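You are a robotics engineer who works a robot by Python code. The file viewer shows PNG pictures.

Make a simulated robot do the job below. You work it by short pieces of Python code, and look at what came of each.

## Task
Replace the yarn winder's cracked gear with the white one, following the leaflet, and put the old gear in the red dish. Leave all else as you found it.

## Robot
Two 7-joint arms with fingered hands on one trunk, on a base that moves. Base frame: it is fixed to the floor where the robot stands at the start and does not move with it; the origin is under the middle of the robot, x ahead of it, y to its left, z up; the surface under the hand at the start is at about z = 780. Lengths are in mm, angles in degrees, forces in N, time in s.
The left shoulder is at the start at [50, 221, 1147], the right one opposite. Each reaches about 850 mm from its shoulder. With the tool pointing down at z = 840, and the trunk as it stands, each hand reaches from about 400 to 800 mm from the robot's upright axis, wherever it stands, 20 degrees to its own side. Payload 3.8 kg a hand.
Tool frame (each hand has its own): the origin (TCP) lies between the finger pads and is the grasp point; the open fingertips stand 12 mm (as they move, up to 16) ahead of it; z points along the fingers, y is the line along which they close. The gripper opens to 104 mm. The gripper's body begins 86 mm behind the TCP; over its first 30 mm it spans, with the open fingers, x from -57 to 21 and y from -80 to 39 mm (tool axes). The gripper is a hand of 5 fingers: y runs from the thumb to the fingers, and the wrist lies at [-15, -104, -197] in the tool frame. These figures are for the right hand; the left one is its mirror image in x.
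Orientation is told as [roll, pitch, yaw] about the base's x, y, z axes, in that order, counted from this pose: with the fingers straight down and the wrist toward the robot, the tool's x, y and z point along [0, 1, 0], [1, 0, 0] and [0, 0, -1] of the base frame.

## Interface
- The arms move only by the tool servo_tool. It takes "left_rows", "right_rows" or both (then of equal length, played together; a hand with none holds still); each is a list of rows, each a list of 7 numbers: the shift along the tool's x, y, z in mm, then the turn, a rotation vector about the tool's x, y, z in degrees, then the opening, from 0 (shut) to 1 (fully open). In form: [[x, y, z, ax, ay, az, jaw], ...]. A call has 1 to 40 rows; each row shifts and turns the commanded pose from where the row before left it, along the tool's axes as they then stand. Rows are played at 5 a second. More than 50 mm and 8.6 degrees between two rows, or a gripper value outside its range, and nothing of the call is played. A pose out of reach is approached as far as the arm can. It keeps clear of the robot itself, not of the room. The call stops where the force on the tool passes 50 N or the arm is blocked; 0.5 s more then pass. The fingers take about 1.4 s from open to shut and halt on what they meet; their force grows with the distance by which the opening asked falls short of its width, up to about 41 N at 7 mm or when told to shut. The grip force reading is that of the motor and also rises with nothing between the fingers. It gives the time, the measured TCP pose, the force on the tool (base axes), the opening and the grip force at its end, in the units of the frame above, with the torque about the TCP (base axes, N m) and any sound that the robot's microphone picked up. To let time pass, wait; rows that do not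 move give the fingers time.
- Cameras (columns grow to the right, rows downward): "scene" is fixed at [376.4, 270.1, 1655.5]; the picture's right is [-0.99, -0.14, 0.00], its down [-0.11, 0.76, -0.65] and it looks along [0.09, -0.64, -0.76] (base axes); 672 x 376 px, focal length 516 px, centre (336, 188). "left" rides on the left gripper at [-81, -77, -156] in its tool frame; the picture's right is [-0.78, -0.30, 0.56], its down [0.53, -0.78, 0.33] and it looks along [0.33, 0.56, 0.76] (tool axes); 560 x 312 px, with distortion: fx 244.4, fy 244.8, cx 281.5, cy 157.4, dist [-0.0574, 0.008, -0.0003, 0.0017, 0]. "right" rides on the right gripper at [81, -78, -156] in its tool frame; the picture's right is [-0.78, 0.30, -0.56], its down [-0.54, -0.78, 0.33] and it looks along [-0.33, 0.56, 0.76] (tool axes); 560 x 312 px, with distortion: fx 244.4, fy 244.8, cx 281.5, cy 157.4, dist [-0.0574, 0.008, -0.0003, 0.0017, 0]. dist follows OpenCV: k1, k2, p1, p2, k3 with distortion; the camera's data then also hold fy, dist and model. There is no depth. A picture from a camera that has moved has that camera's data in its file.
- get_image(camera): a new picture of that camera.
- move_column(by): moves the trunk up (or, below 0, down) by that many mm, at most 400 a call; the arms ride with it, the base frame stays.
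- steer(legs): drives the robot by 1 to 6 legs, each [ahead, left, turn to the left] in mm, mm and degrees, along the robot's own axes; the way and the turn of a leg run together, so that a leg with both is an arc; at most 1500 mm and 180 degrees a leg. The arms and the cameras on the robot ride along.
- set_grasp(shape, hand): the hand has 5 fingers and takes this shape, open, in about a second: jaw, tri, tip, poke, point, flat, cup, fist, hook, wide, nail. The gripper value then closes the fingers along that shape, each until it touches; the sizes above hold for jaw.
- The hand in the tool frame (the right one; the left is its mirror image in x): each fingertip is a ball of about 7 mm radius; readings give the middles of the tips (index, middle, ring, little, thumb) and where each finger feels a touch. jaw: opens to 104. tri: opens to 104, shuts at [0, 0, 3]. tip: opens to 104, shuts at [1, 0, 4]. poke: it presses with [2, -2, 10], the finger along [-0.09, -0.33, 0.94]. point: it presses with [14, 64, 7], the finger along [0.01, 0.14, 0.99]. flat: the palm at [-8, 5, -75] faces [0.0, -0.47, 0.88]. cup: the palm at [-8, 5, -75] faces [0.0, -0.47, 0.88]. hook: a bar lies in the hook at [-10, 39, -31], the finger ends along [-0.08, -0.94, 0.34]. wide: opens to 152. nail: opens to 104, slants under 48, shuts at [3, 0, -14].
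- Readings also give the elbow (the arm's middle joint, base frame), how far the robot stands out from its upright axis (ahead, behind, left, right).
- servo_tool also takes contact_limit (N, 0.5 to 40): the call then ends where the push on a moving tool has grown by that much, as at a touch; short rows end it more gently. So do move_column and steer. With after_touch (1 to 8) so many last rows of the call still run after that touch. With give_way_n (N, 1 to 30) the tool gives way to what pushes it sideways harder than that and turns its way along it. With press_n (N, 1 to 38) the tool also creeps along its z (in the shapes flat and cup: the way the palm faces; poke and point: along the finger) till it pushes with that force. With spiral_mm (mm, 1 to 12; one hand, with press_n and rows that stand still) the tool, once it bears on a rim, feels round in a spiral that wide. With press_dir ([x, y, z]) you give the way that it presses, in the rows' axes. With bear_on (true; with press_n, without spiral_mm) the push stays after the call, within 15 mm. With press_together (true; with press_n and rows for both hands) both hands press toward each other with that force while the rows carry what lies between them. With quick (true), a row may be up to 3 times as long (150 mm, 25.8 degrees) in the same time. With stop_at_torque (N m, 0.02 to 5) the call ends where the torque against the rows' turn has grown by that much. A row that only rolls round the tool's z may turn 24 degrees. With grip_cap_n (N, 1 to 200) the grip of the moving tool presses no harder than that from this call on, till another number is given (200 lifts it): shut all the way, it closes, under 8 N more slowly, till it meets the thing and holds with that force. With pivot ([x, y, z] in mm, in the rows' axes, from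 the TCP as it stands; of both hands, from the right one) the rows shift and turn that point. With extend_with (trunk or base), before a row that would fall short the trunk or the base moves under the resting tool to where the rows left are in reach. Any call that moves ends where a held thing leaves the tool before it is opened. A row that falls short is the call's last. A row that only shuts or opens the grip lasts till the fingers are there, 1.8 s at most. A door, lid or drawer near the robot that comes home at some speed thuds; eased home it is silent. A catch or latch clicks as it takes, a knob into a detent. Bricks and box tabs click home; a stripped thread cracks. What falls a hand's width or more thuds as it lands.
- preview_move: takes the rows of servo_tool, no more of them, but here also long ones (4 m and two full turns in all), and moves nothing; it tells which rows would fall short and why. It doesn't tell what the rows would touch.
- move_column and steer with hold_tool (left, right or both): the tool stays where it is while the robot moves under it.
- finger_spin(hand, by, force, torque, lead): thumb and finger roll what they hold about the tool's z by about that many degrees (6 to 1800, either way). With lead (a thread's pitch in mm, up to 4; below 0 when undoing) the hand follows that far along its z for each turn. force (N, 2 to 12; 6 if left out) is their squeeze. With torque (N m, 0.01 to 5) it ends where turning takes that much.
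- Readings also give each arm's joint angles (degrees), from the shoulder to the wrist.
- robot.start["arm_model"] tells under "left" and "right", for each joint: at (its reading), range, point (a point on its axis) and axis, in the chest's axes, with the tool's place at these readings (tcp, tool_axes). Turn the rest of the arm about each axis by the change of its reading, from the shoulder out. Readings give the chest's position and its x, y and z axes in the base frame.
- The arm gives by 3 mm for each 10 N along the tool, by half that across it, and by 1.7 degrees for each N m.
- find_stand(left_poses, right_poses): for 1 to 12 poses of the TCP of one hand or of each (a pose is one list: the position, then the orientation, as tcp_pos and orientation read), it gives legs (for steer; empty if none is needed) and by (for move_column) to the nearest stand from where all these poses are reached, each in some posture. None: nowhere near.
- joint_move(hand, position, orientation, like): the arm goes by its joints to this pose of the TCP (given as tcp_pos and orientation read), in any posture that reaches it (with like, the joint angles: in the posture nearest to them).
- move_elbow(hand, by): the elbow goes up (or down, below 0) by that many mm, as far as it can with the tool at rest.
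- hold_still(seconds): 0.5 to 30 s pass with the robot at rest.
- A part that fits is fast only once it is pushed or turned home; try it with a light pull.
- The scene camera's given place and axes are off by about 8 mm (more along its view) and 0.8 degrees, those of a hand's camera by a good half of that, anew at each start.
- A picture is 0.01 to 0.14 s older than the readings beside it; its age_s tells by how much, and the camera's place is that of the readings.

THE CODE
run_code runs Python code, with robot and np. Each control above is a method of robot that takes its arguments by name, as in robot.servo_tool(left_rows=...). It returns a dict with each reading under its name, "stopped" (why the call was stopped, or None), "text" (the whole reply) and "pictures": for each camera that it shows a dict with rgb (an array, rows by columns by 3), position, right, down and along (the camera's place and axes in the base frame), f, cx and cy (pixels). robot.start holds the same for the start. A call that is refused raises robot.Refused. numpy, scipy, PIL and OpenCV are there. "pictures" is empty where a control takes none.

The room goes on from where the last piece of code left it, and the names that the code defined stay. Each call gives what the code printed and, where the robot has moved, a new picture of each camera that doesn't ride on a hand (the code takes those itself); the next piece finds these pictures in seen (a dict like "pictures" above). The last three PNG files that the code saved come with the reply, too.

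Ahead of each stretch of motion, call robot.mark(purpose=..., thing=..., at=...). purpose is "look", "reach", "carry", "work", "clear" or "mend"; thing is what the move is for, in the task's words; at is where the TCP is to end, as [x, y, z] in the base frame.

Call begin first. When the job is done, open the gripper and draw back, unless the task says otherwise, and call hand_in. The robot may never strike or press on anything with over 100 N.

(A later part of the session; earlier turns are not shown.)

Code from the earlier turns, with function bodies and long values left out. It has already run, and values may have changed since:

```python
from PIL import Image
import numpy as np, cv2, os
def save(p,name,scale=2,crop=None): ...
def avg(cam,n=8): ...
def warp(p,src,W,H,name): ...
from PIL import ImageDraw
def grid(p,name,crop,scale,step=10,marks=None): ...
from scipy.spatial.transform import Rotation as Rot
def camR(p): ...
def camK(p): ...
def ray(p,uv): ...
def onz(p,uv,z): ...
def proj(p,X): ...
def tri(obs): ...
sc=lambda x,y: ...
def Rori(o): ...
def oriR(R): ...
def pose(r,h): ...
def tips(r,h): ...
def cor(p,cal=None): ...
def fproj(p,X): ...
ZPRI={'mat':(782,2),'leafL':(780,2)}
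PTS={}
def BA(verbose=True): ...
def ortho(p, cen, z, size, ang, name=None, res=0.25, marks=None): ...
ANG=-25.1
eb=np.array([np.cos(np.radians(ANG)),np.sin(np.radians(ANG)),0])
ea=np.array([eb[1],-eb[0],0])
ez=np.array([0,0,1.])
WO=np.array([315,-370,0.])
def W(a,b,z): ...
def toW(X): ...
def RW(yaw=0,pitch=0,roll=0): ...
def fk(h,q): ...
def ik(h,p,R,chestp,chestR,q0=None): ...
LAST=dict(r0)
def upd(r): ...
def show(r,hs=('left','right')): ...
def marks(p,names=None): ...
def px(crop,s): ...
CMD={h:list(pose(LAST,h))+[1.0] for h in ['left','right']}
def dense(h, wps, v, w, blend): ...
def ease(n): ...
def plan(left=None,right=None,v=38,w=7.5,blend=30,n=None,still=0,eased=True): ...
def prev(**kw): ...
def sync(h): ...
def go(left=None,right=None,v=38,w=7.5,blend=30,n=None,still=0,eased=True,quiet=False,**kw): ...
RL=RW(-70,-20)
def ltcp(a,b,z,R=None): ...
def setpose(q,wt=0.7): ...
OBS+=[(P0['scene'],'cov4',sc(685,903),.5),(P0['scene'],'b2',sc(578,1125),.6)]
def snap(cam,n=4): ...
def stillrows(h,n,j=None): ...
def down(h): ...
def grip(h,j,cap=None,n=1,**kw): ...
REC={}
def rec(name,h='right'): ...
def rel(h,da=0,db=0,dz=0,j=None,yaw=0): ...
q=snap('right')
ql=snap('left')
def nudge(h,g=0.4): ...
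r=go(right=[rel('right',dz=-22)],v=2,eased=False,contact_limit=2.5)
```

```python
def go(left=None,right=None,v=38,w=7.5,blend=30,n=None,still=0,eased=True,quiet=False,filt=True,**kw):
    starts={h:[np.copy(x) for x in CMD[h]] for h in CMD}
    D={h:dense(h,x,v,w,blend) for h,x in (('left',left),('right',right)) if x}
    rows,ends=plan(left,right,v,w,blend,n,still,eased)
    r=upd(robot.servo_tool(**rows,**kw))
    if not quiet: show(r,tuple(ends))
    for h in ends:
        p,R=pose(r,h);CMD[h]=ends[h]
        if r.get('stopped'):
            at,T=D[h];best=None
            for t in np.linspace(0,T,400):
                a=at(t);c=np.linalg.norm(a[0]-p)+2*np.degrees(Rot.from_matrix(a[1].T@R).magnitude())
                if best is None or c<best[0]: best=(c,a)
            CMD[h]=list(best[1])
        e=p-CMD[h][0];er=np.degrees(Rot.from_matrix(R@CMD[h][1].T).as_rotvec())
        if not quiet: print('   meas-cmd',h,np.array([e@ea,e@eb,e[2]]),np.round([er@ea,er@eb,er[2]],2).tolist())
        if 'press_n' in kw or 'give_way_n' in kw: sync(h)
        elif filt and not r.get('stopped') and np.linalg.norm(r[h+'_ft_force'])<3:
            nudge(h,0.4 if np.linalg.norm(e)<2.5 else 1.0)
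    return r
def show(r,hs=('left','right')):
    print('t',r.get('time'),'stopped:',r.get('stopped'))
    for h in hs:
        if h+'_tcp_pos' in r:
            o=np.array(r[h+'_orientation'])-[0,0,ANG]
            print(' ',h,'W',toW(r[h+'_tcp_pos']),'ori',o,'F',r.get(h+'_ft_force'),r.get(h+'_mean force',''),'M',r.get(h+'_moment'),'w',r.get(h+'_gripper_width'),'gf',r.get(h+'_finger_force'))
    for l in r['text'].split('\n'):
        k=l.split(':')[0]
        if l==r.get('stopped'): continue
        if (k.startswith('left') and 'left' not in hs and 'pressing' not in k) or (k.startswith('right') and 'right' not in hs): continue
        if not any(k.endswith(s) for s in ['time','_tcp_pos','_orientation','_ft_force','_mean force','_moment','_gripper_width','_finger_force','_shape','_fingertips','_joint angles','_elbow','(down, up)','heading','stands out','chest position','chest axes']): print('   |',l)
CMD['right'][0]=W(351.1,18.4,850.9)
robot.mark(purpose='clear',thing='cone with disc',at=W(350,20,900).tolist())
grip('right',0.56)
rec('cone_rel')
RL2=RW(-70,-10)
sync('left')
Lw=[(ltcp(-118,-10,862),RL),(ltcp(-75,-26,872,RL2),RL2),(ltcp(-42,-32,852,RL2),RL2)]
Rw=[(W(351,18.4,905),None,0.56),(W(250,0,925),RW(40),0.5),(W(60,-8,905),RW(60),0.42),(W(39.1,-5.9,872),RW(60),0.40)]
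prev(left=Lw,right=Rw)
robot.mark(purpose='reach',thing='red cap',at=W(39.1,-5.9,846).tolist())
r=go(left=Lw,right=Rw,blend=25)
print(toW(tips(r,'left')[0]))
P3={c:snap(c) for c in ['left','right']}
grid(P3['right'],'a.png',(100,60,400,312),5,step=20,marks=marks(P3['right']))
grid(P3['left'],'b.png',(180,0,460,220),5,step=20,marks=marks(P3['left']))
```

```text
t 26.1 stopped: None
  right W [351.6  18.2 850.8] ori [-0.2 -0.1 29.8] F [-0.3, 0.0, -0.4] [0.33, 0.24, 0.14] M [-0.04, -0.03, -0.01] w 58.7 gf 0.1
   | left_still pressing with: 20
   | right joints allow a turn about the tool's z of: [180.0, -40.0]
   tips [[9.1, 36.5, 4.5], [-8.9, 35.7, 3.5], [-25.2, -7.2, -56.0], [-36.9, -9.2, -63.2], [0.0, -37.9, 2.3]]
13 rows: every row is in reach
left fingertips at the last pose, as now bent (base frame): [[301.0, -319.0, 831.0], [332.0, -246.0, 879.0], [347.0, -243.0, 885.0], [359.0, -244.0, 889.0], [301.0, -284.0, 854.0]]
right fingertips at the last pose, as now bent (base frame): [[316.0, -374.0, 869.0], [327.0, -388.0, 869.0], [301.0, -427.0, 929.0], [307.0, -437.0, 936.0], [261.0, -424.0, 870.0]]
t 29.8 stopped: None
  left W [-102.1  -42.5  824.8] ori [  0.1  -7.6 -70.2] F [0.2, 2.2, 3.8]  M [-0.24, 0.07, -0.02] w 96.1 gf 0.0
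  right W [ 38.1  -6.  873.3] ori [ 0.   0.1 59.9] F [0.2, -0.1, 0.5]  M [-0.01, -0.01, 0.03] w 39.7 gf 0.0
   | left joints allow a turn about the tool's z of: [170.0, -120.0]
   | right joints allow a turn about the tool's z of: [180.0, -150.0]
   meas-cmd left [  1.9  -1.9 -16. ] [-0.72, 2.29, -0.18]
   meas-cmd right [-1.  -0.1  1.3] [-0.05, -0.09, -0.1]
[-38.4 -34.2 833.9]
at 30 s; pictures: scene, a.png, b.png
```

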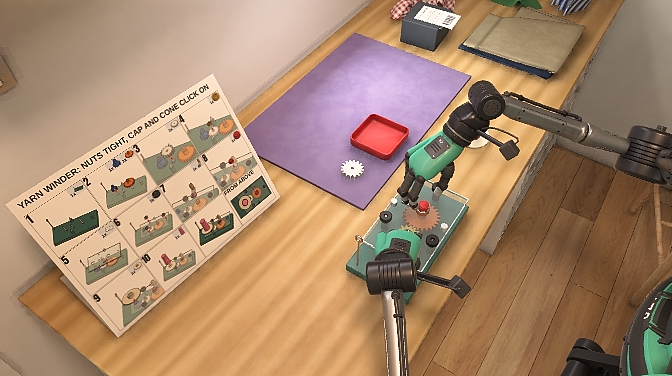

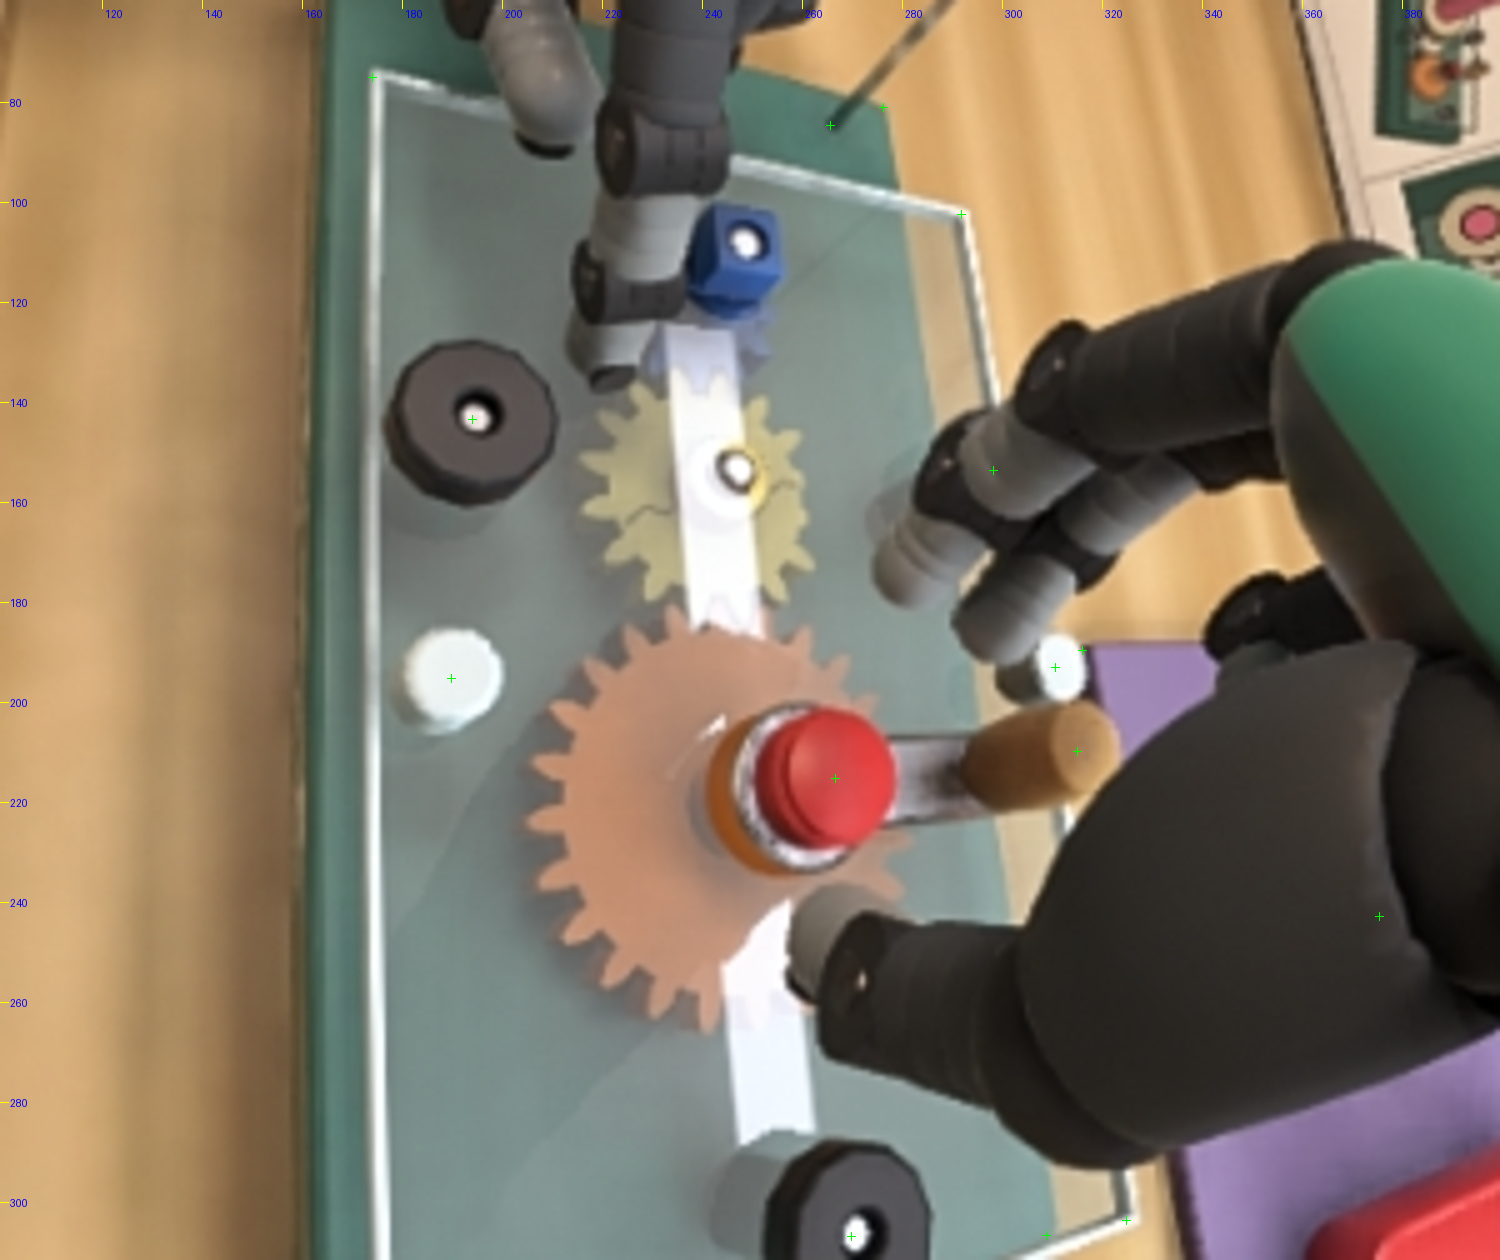

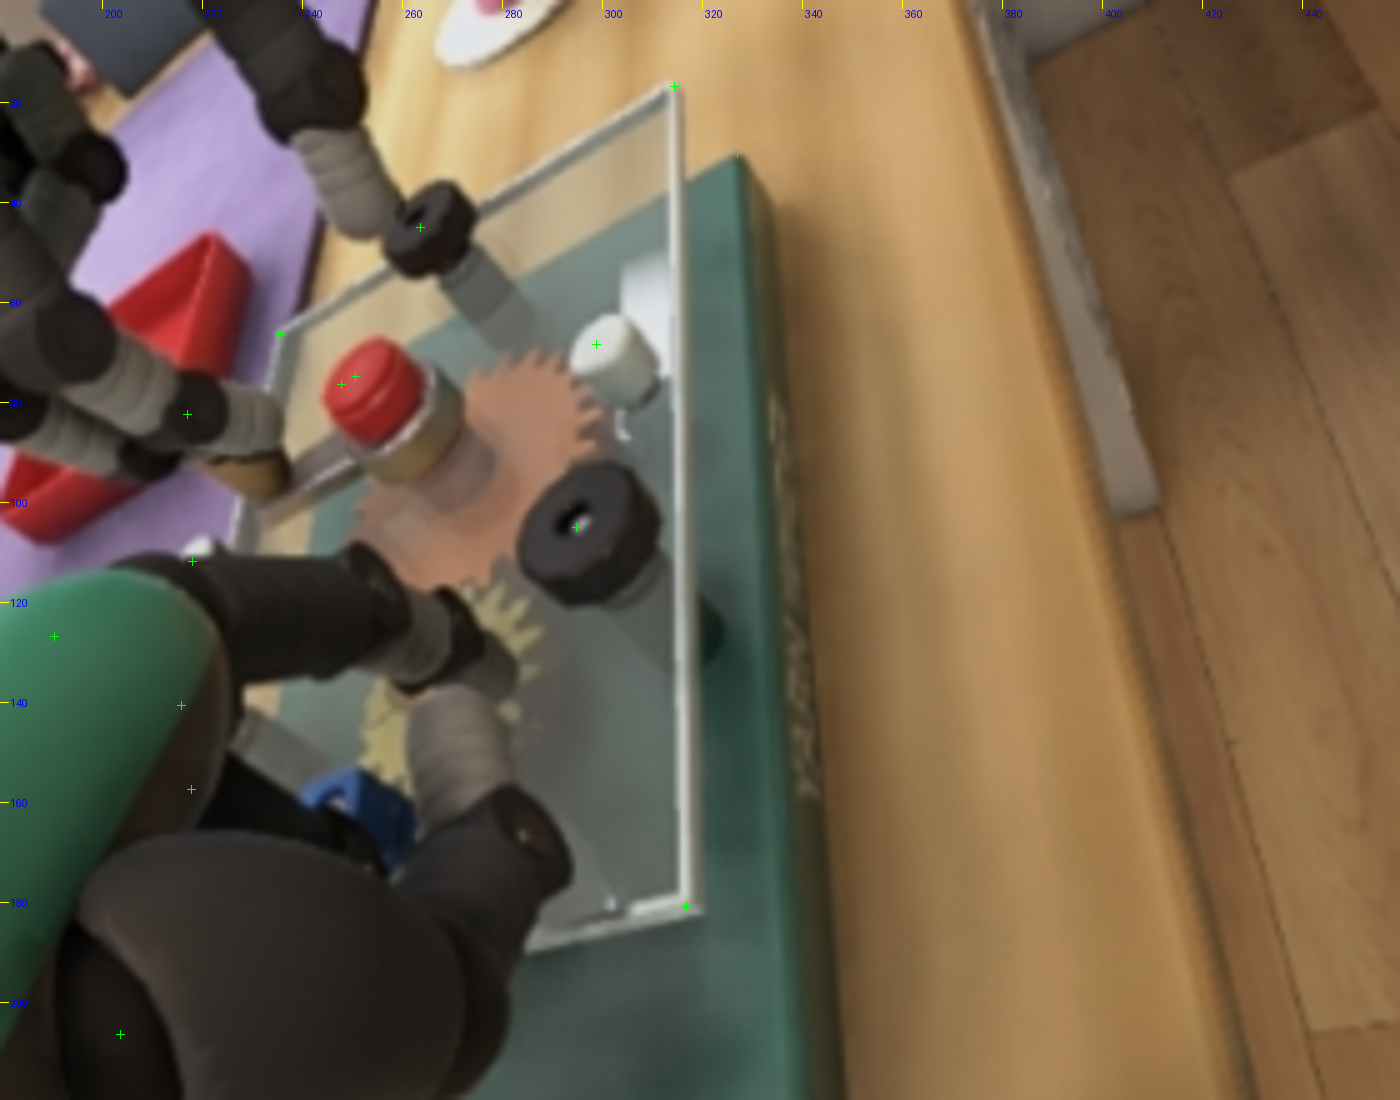

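```python
from scipy.ndimage import map_coordinates
def circ(a,b,z,r,t0=0,t1=360,n=72):
    t=np.radians(np.linspace(t0,t1,n));return WO+np.outer(a+r*np.cos(t),ea)+np.outer(b+r*np.sin(t),eb)+z*ez
def over(p,name,cen,half,scale,curves=(),pts=(),ret=False):
    q=cor(p);c=fproj(q,W(*cen))[0];H,Wd=p['rgb'].shape[:2]
    x0=int(round(c[0]-half));y0=int(round(c[1]-half))
    M=np.array([[1/scale,0,x0-0.5+0.5/scale],[0,1/scale,y0-0.5+0.5/scale]])
    o=cv2.warpAffine(p['rgb'],M,(int(2*half*scale),)*2,flags=cv2.INTER_CUBIC|cv2.WARP_INVERSE_MAP)
    im=Image.fromarray(o);d=ImageDraw.Draw(im)
    T=lambda uv:(uv-[x0,y0]+0.5)*scale
    for cu in curves:
        for x,y in T(fproj(q,cu)): d.ellipse([x-1,y-1,x+1,y+1],fill=(0,255,0))
    for X in pts:
        x,y=T(fproj(q,X))[0];d.line([x-5,y,x+5,y],fill=(0,255,255));d.line([x,y-5,x,y+5],fill=(0,255,255))
    d.text((3,3),'x0 %d y0 %d s %g'%(x0,y0,scale),fill=(255,255,0))
    if name: im.save(name)
    return im
def tile(ims,name,cols=None):
    cols=cols or len(ims);w=max(i.width for i in ims);h=max(i.height for i in ims)
    o=Image.new('RGB',(w*cols,h*((len(ims)+cols-1)//cols)))
    for k,i in enumerate(ims): o.paste(i,((k%cols)*w,(k//cols)*h))
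    o.save(name)
# add observations
f=px((100,60),5)
for k,xy in dict(cov4=(376,73),guide=(836,128),cov2=(963,212),nutB=(476,417),knob2=(454,675),knob1=(1060,667),cov1=(1130,1218),nutC=(855,1233),blue=(744,242),idl=(735,469)).items(): OBS.append((P3['right'],k,f(*xy),0.6))
t3=tips(LAST,'right');OBS+=[(P3['right'],t3[0],f(911,568),1.2),(P3['right'],t3[1],f(992,623),1.2)]
f=px((180,0),5)
for k,xy in dict(cov3=(674,90),b3=(738,158),cov1=(282,333),cov4=(685,901),knob2=(599,345)).items(): OBS.append((P3['left'],k,f(*xy),0.8))
OBS.append((ql,'idl',px((200,0),9)(733,597),0.7));ZPRI['blue']=(837,3)
BA(False)
for k in PTS: print(k,toW(PTS[k]))
cv=[circ(39.1,-5.9,838,10.5),circ(39.1,-5.9,848,10.5),circ(39.1,-5.9,829,13.5),circ(39.1,-5.9,837,13.5)]
tile([over(p,None,(39,-6,840),h,500/2/h,cv) for p,h in [(ql,25),(P3['left'],25),(P3['right'],30)]],'a.png')
cv=[circ(-20.4,-57.4,840,13),circ(-20.4,-57.4,829,13),circ(-20.4,-57.4,825,9)]
tile([over(p,None,(-20,-57,835),h,500/2/h,cv) for p,h in [(ql,25),(P3['left'],25),(P3['right'],30)]],'b.png')
```

```text
scene [-0.28, 0.17, 0.56, 7.16, -4.72, 0.96] [0.16, 0.18, 0.12, 3.01, 2.72, 2.5]
left [-0.08, -0.08, 0.3, -2.23, -0.15, 2.46] [0.12, 0.13, 0.09, 0.68, 0.79, 0.92]
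right [0.44, 0.34, -0.21, -0.98, -3.43, 16.63] [0.13, 0.12, 0.06, 0.56, 0.62, 0.74]
rms 0.5032721338003326
basec [-138.8   62.1  798.8]
cap [ 38.9  -5.9 849.6]
cone [-62.9  -6.5 917.3]
cov1 [121.   59.6 825.8]
cov2 [-90.1  59.1 826.2]
crank [ 38.9  33.2 862.8]
guide [-127.4   44.1  799.7]
knob1 [ 20.2  51.3 841.1]
knob2 [ 20.2 -62.1 840.8]
leafL [-485.   322.2  781.9]
mat [  4.3 112.4 783.5]
nutA [-21.   46.1 837.7]
nutB [-20.8 -57.5 838.6]
nutC [105.7  -5.1 837.4]
ring [-127.3   43.8  887.8]
wg [ 82.3 191.  798.1]
cov3 [121.6 -71.  824.8]
b3 [128.5 -73.6 797.4]
b4 [127.7  62.  798. ]
b2 [-138.4  -73.5  797.8]
cov4 [-90.1 -70.8 826.1]
blue [-63.2  -5.8 837. ]
idl [-21.7  -5.5 824.6]
at 30 s; pictures: a.png, b.png
```

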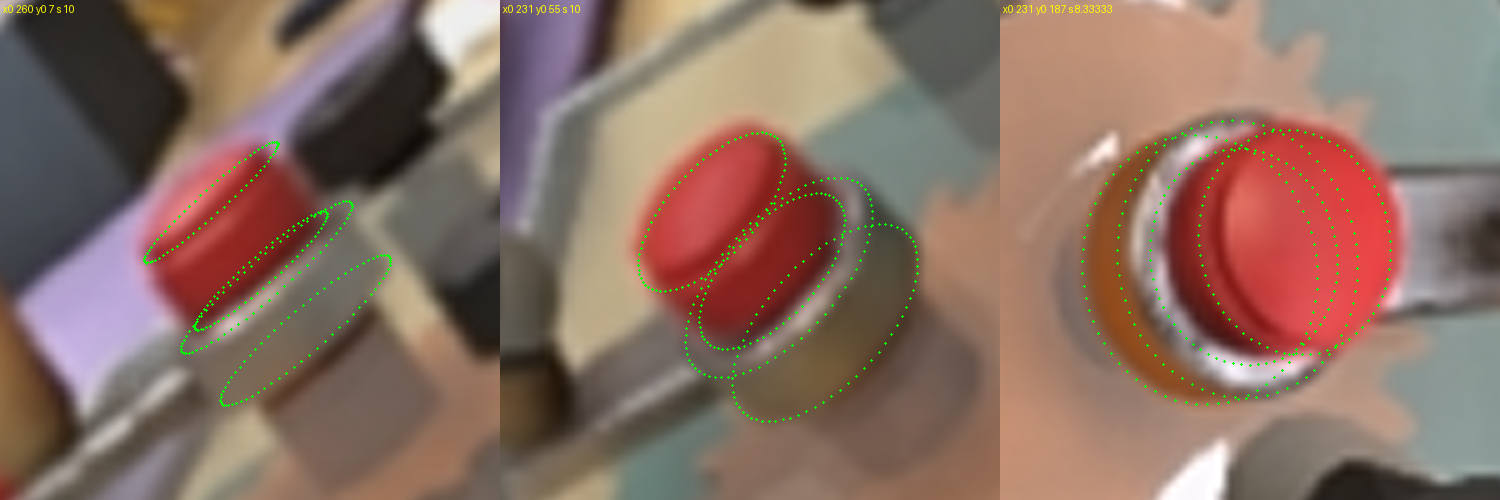

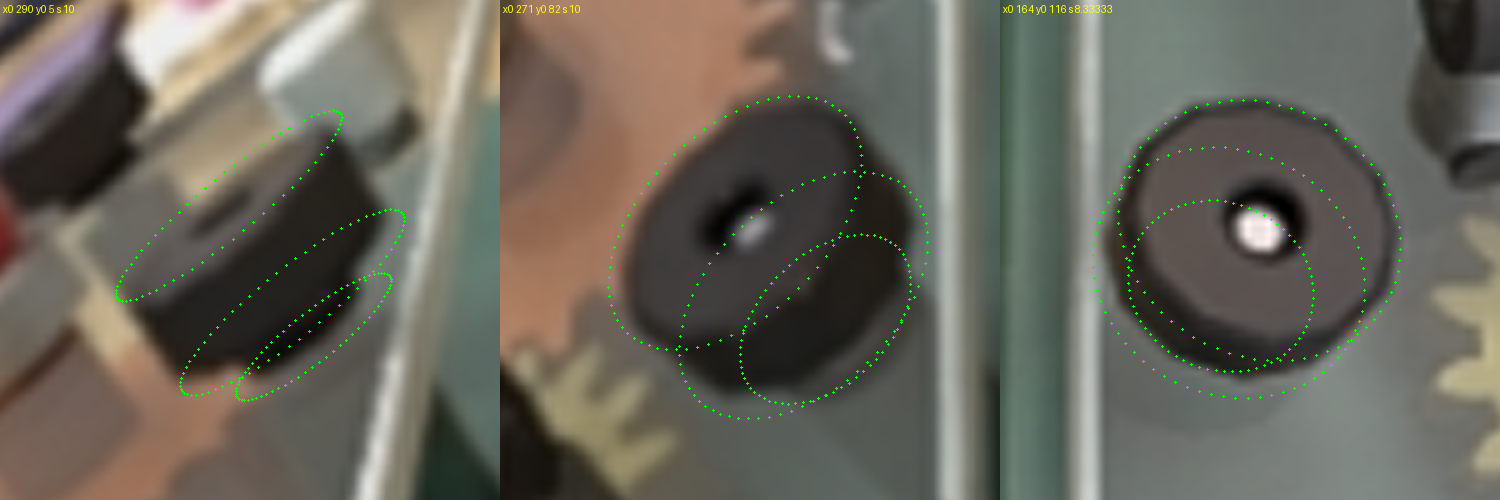

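```python
CMD['left'][1]=RW(-70,-7.1);CMD['left'][0]=pose(LAST,'left')[0]-2.5*ez
robot.mark(purpose='work',thing='winder cover (hold it down)',at=LAST['left_tcp_pos'])
r=upd(robot.servo_tool(left_rows=stillrows('left',6),press_n=20,press_dir=down('left'),bear_on=True));show(r,['left'])
robot.mark(purpose='reach',thing='red cap',at=W(38.9,-5.7,847).tolist())
r=go(right=[(W(38.9,-5.7,847),RW(60),0.36)],v=12)
robot.mark(purpose='work',thing='red cap (pull off)',at=W(38.9,-5.7,861).tolist())
grip('right',0,30,n=2)
rec('cap_on')
r=go(right=[rel('right',dz=14)],v=2,eased=False,contact_limit=20)
show(r,['left'])
rec('cap_pulled')
tile([over(REC[k][c],None,(39,-6,850),40,6) for k in ['cap_on','cap_pulled'] for c in ['pic','other']],'a.png',2)
```

```text
t 31.4 stopped: None
  left W [-102.8  -42.2  818.4] ori [ -0.1  -9.8 -70.2] F [1.6, 8.8, 18.9] [0.98, 5.91, 13.64] M [-1.12, 0.38, -0.07] w 0.3 gf 0.1
   | left_still pressing with: 20
   | left joints allow a turn about the tool's z of: [170.0, -120.0]
t 33.0 stopped: None
  right W [ 38.1  -7.5 847.1] ori [-0.1  0.1 59.9] F [0.5, 0.3, -1.9]  M [-0.01, 0.01, 0.0] w 37.7 gf 0.0
   | left_still pressing with: 20
   | right joints allow a turn about the tool's z of: [110.0, -150.0]
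   meas-cmd right [-0.8 -1.8  0.1] [0.04, -0.14, -0.1]
t 34.5 stopped: None
  right W [ 37.9  -7.8 850.7] ori [ 0.   0.1 59.9] F [-5.0, 2.3, 5.2] [-0.63, 0.23, 1.97] M [0.02, 0.0, -0.01] w 6.4 gf 26.0
   | left_still pressing with: 20
   | right joints allow a turn about the tool's z of: [110.0, -150.0]
   tips [[8.9, 6.3, 5.5], [-9.2, 14.7, 4.1], [-24.9, -7.3, -54.8], [-37.2, -8.6, -62.1], [0.3, -14.7, 2.9]]
t 36.0 stopped: stopped in row 1 (right hand): the held thing left the tool; the commanded pose is now the measured one
  right W [ 35.  -10.6 847.5] ori [ 0.2 -0.4 60.4] F [0.9, 4.2, -0.5]  M [0.04, 0.01, 0.04] w 0.2 gf 29.8
   | left_still pressing with: 20
   | right joints allow a turn about the tool's z of: [110.0, -150.0]
   meas-cmd right [-3.5 -4.2  0. ] [0.01, 0.5, 0.44]
t 36.0 stopped: stopped in row 1 (right hand): the held thing left the tool; the commanded pose is now the measured one
  left W [-103.3  -42.9  817.1] ori [  0.  -10.1 -70.2] F [1.9, 8.9, 18.5]  M [-1.35, 0.44, -0.11] w 0.3 gf 0.0
   | left_still pressing with: 20
at 38 s; pictures: scene, a.png
```

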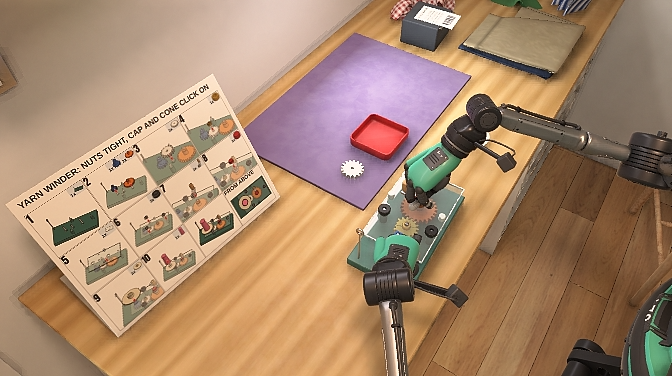

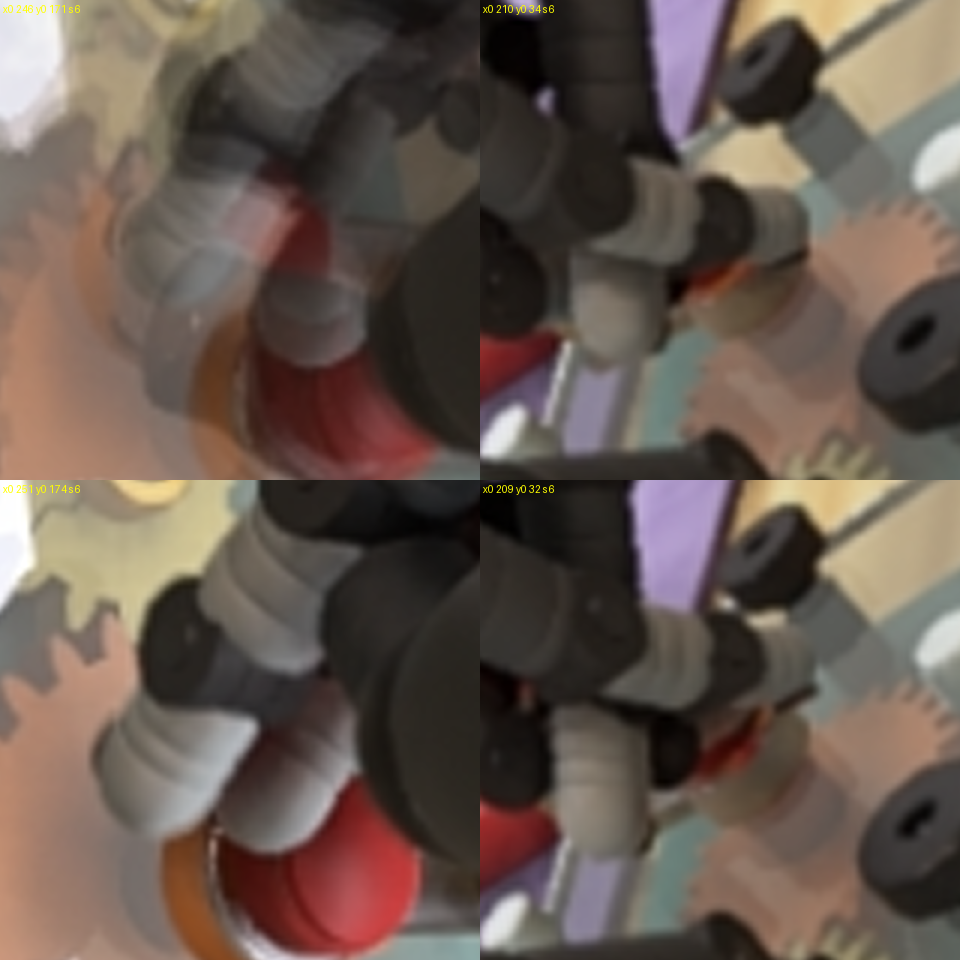

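```python
print(LAST['right_fingertips'])
Q={c:snap(c) for c in ['scene','left','right']}
grid(Q['scene'],'s.png',(335,160,485,310),8,marks=marks(Q['scene']))
grid(Q['right'],'a.png',(100,60,400,312),5,step=20,marks=marks(Q['right']))
grid(Q['left'],'b.png',(150,0,430,220),5,step=20,marks=marks(Q['left']))
```

```text
[[5.1, -10.6, -2.6], [-10.1, -7.7, -5.7], [-25.2, -5.3, -65.6], [-38.0, -6.0, -70.8], [-0.6, 26.0, -12.3]]
at 38 s; pictures: s.png, a.png, b.png
```

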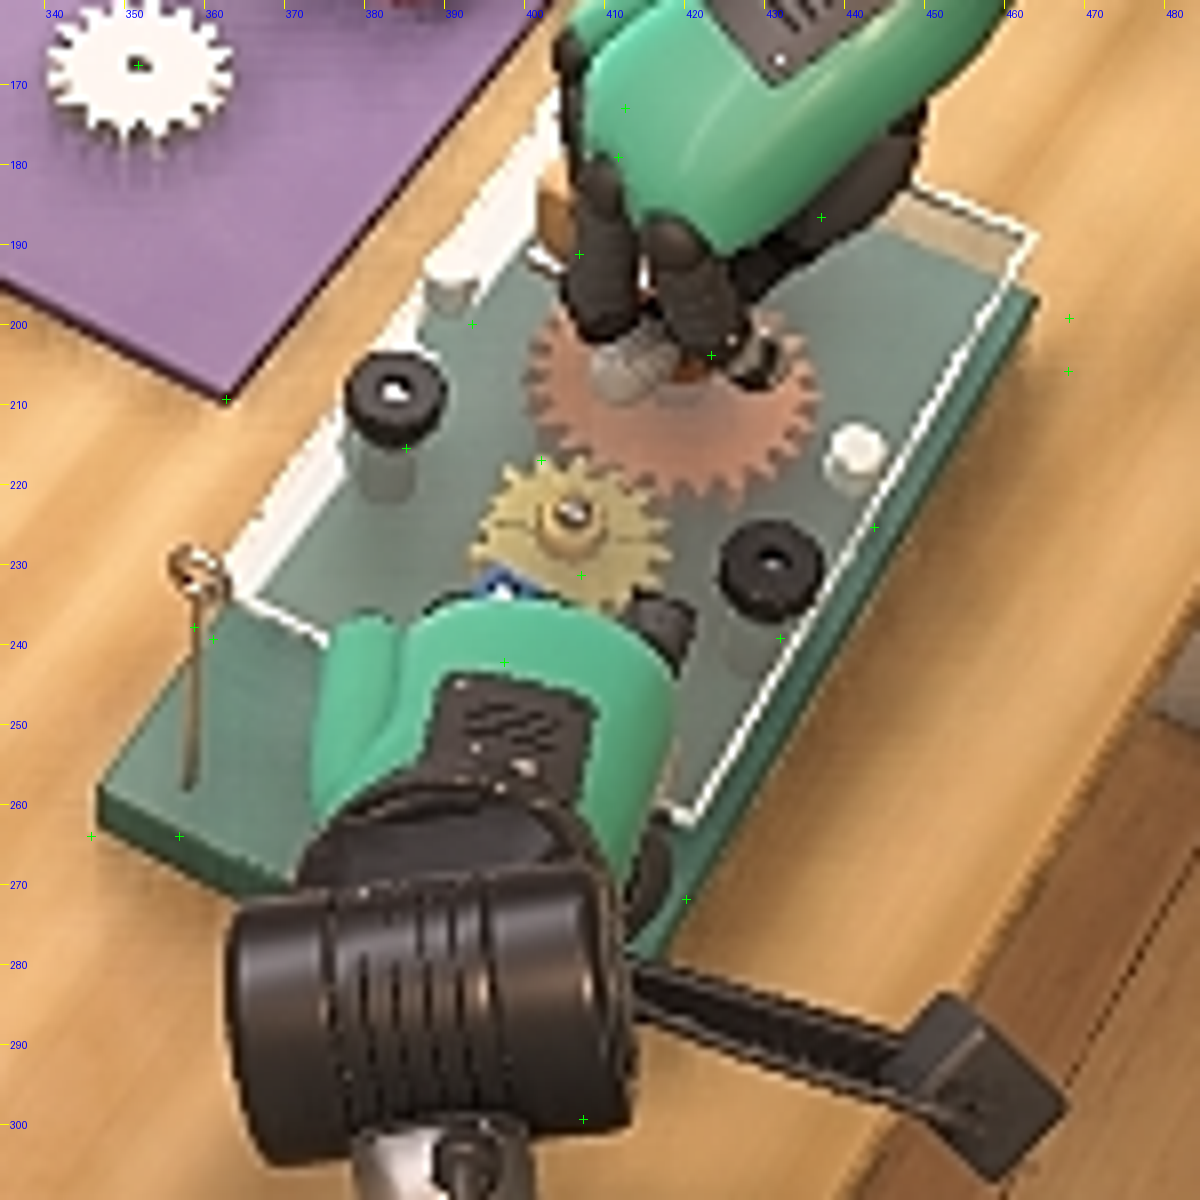

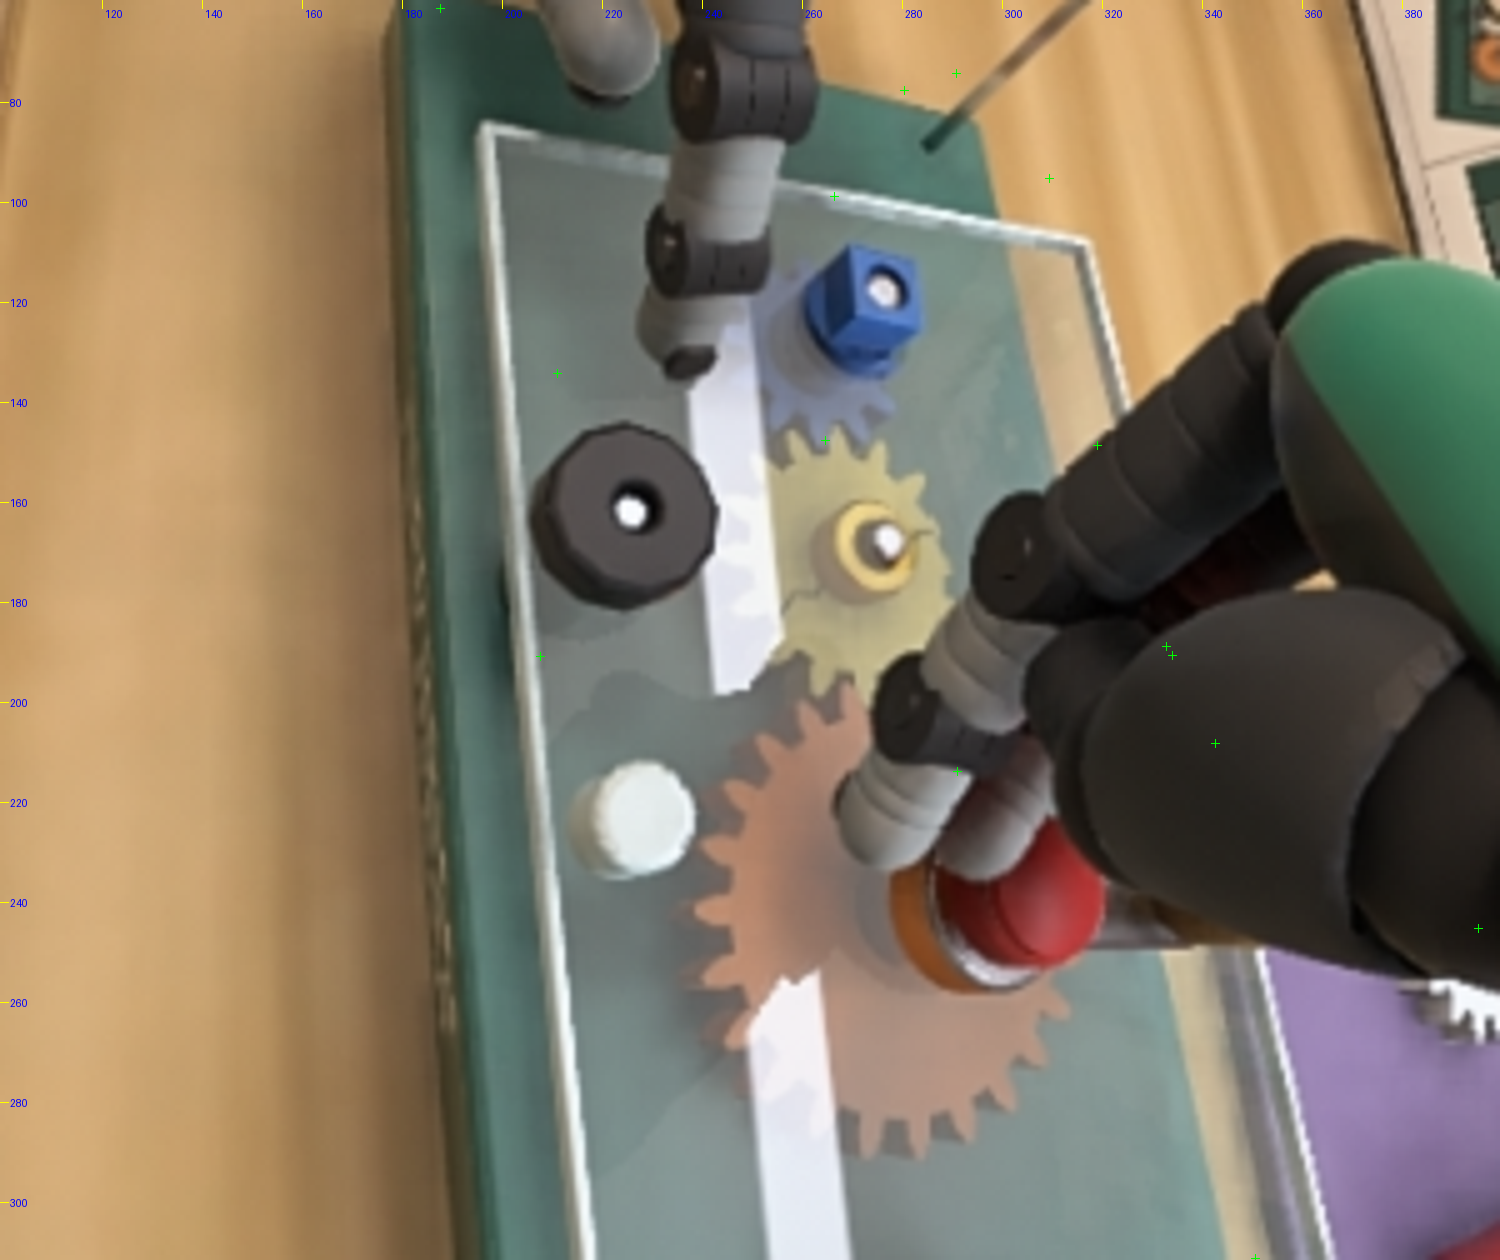

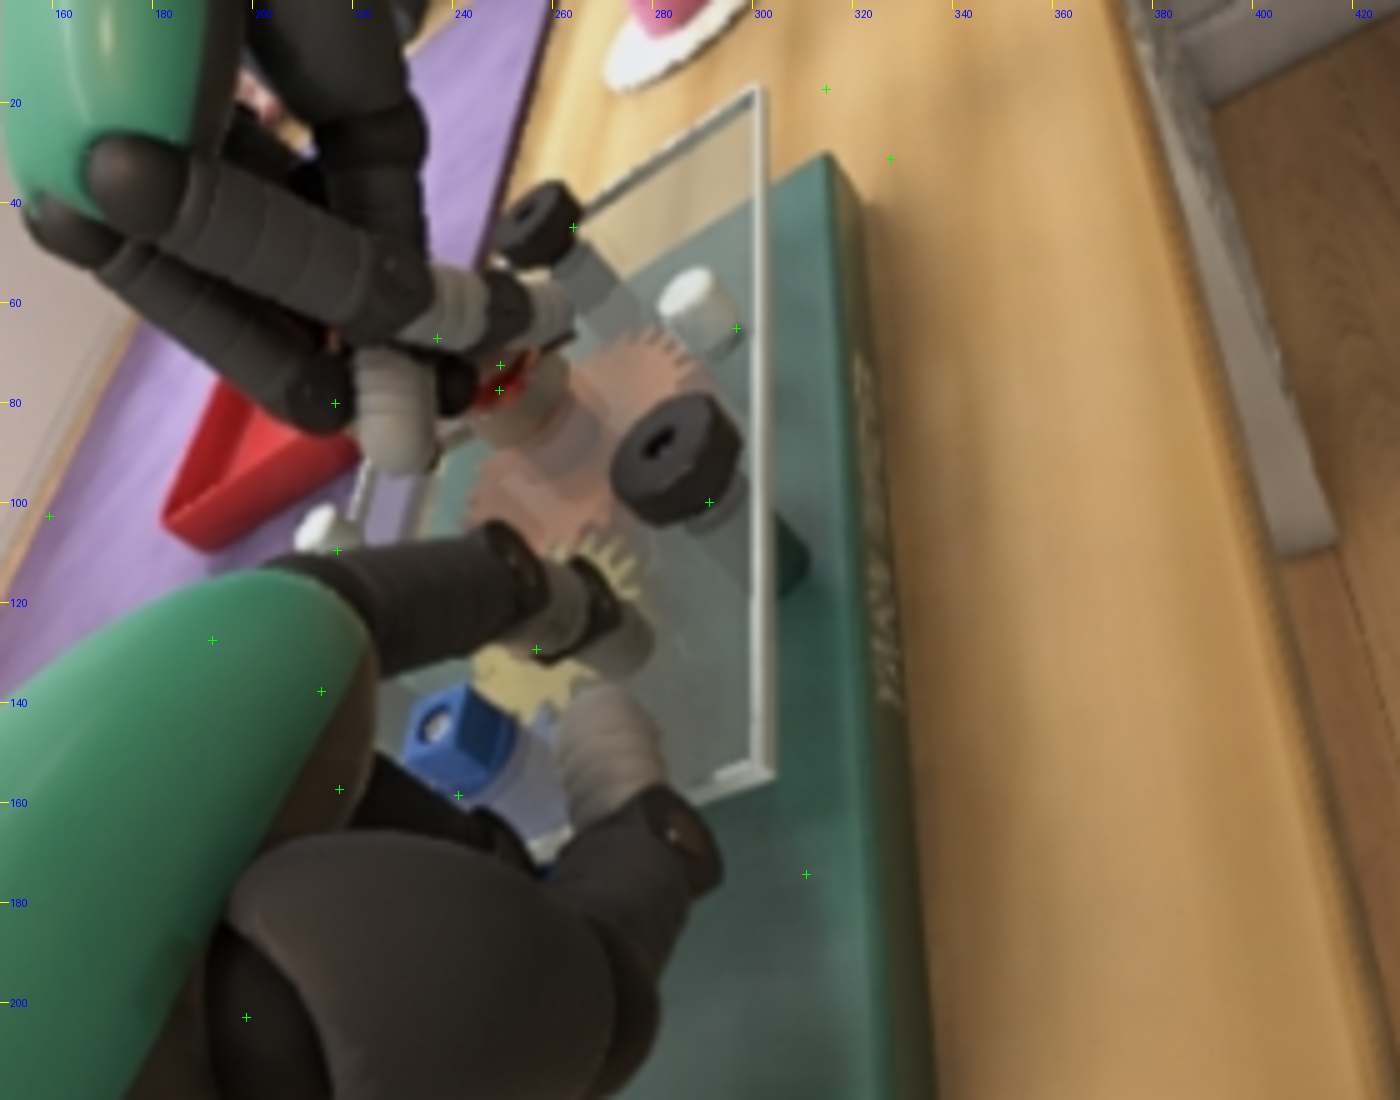

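```python
sync('right');CMD['right'][2]=0.0
robot.mark(purpose='mend',thing='red cap',at=W(55,2,876).tolist())
r=go(right=[(W(33,-11,868),RW(60),0.0),(W(42,-6,878),RW(60),0.2),(W(55,2,876),RW(60),0.36)],v=9,blend=8,still=2)
print(LAST['right_fingertips'])
P4={c:snap(c) for c in ['scene','left','right']}
def balls(rd,h,idx,q,r=7):
    out=[];o=cor(q)['position']
    for X in tips(rd,h)[idx]:
        d=(X-o)/np.linalg.norm(X-o);u=np.cross(d,ez);u/=np.linalg.norm(u);v=np.cross(d,u);t=np.linspace(0,2*np.pi,36)
        out.append(X+r*(np.outer(np.cos(t),u)+np.outer(np.sin(t),v)))
    return out
over(P4['right'],'a.png',(25,0,850),100,7,balls(LAST,'right',[0,1,4],P4['right']))
over(P4['left'],'b.png',(45,0,850),70,9,balls(LAST,'right',[0,1,4],P4['left'])+balls(LAST,'left',[0],P4['left']))
```

```text
t 40.0 stopped: None
  right W [ 56.2   4.2 876.5] ori [ 0.   0.1 60.3] F [0.9, 1.2, -1.3] [-0.11, -0.02, -0.08] M [-0.01, -0.01, -0.03] w 36.8 gf 0.0
   | left_still pressing with: 20
   | right joints allow a turn about the tool's z of: [110.0, -140.0]
   meas-cmd right [1.2 2.2 0.5] [-0.05, -0.09, 0.3]
[[9.1, 25.1, 3.6], [-9.4, 25.7, 3.7], [-23.5, -7.1, -54.3], [-36.5, -8.9, -61.8], [-0.5, -25.9, 3.6]]
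at 40 s; pictures: scene, a.png, b.png
```

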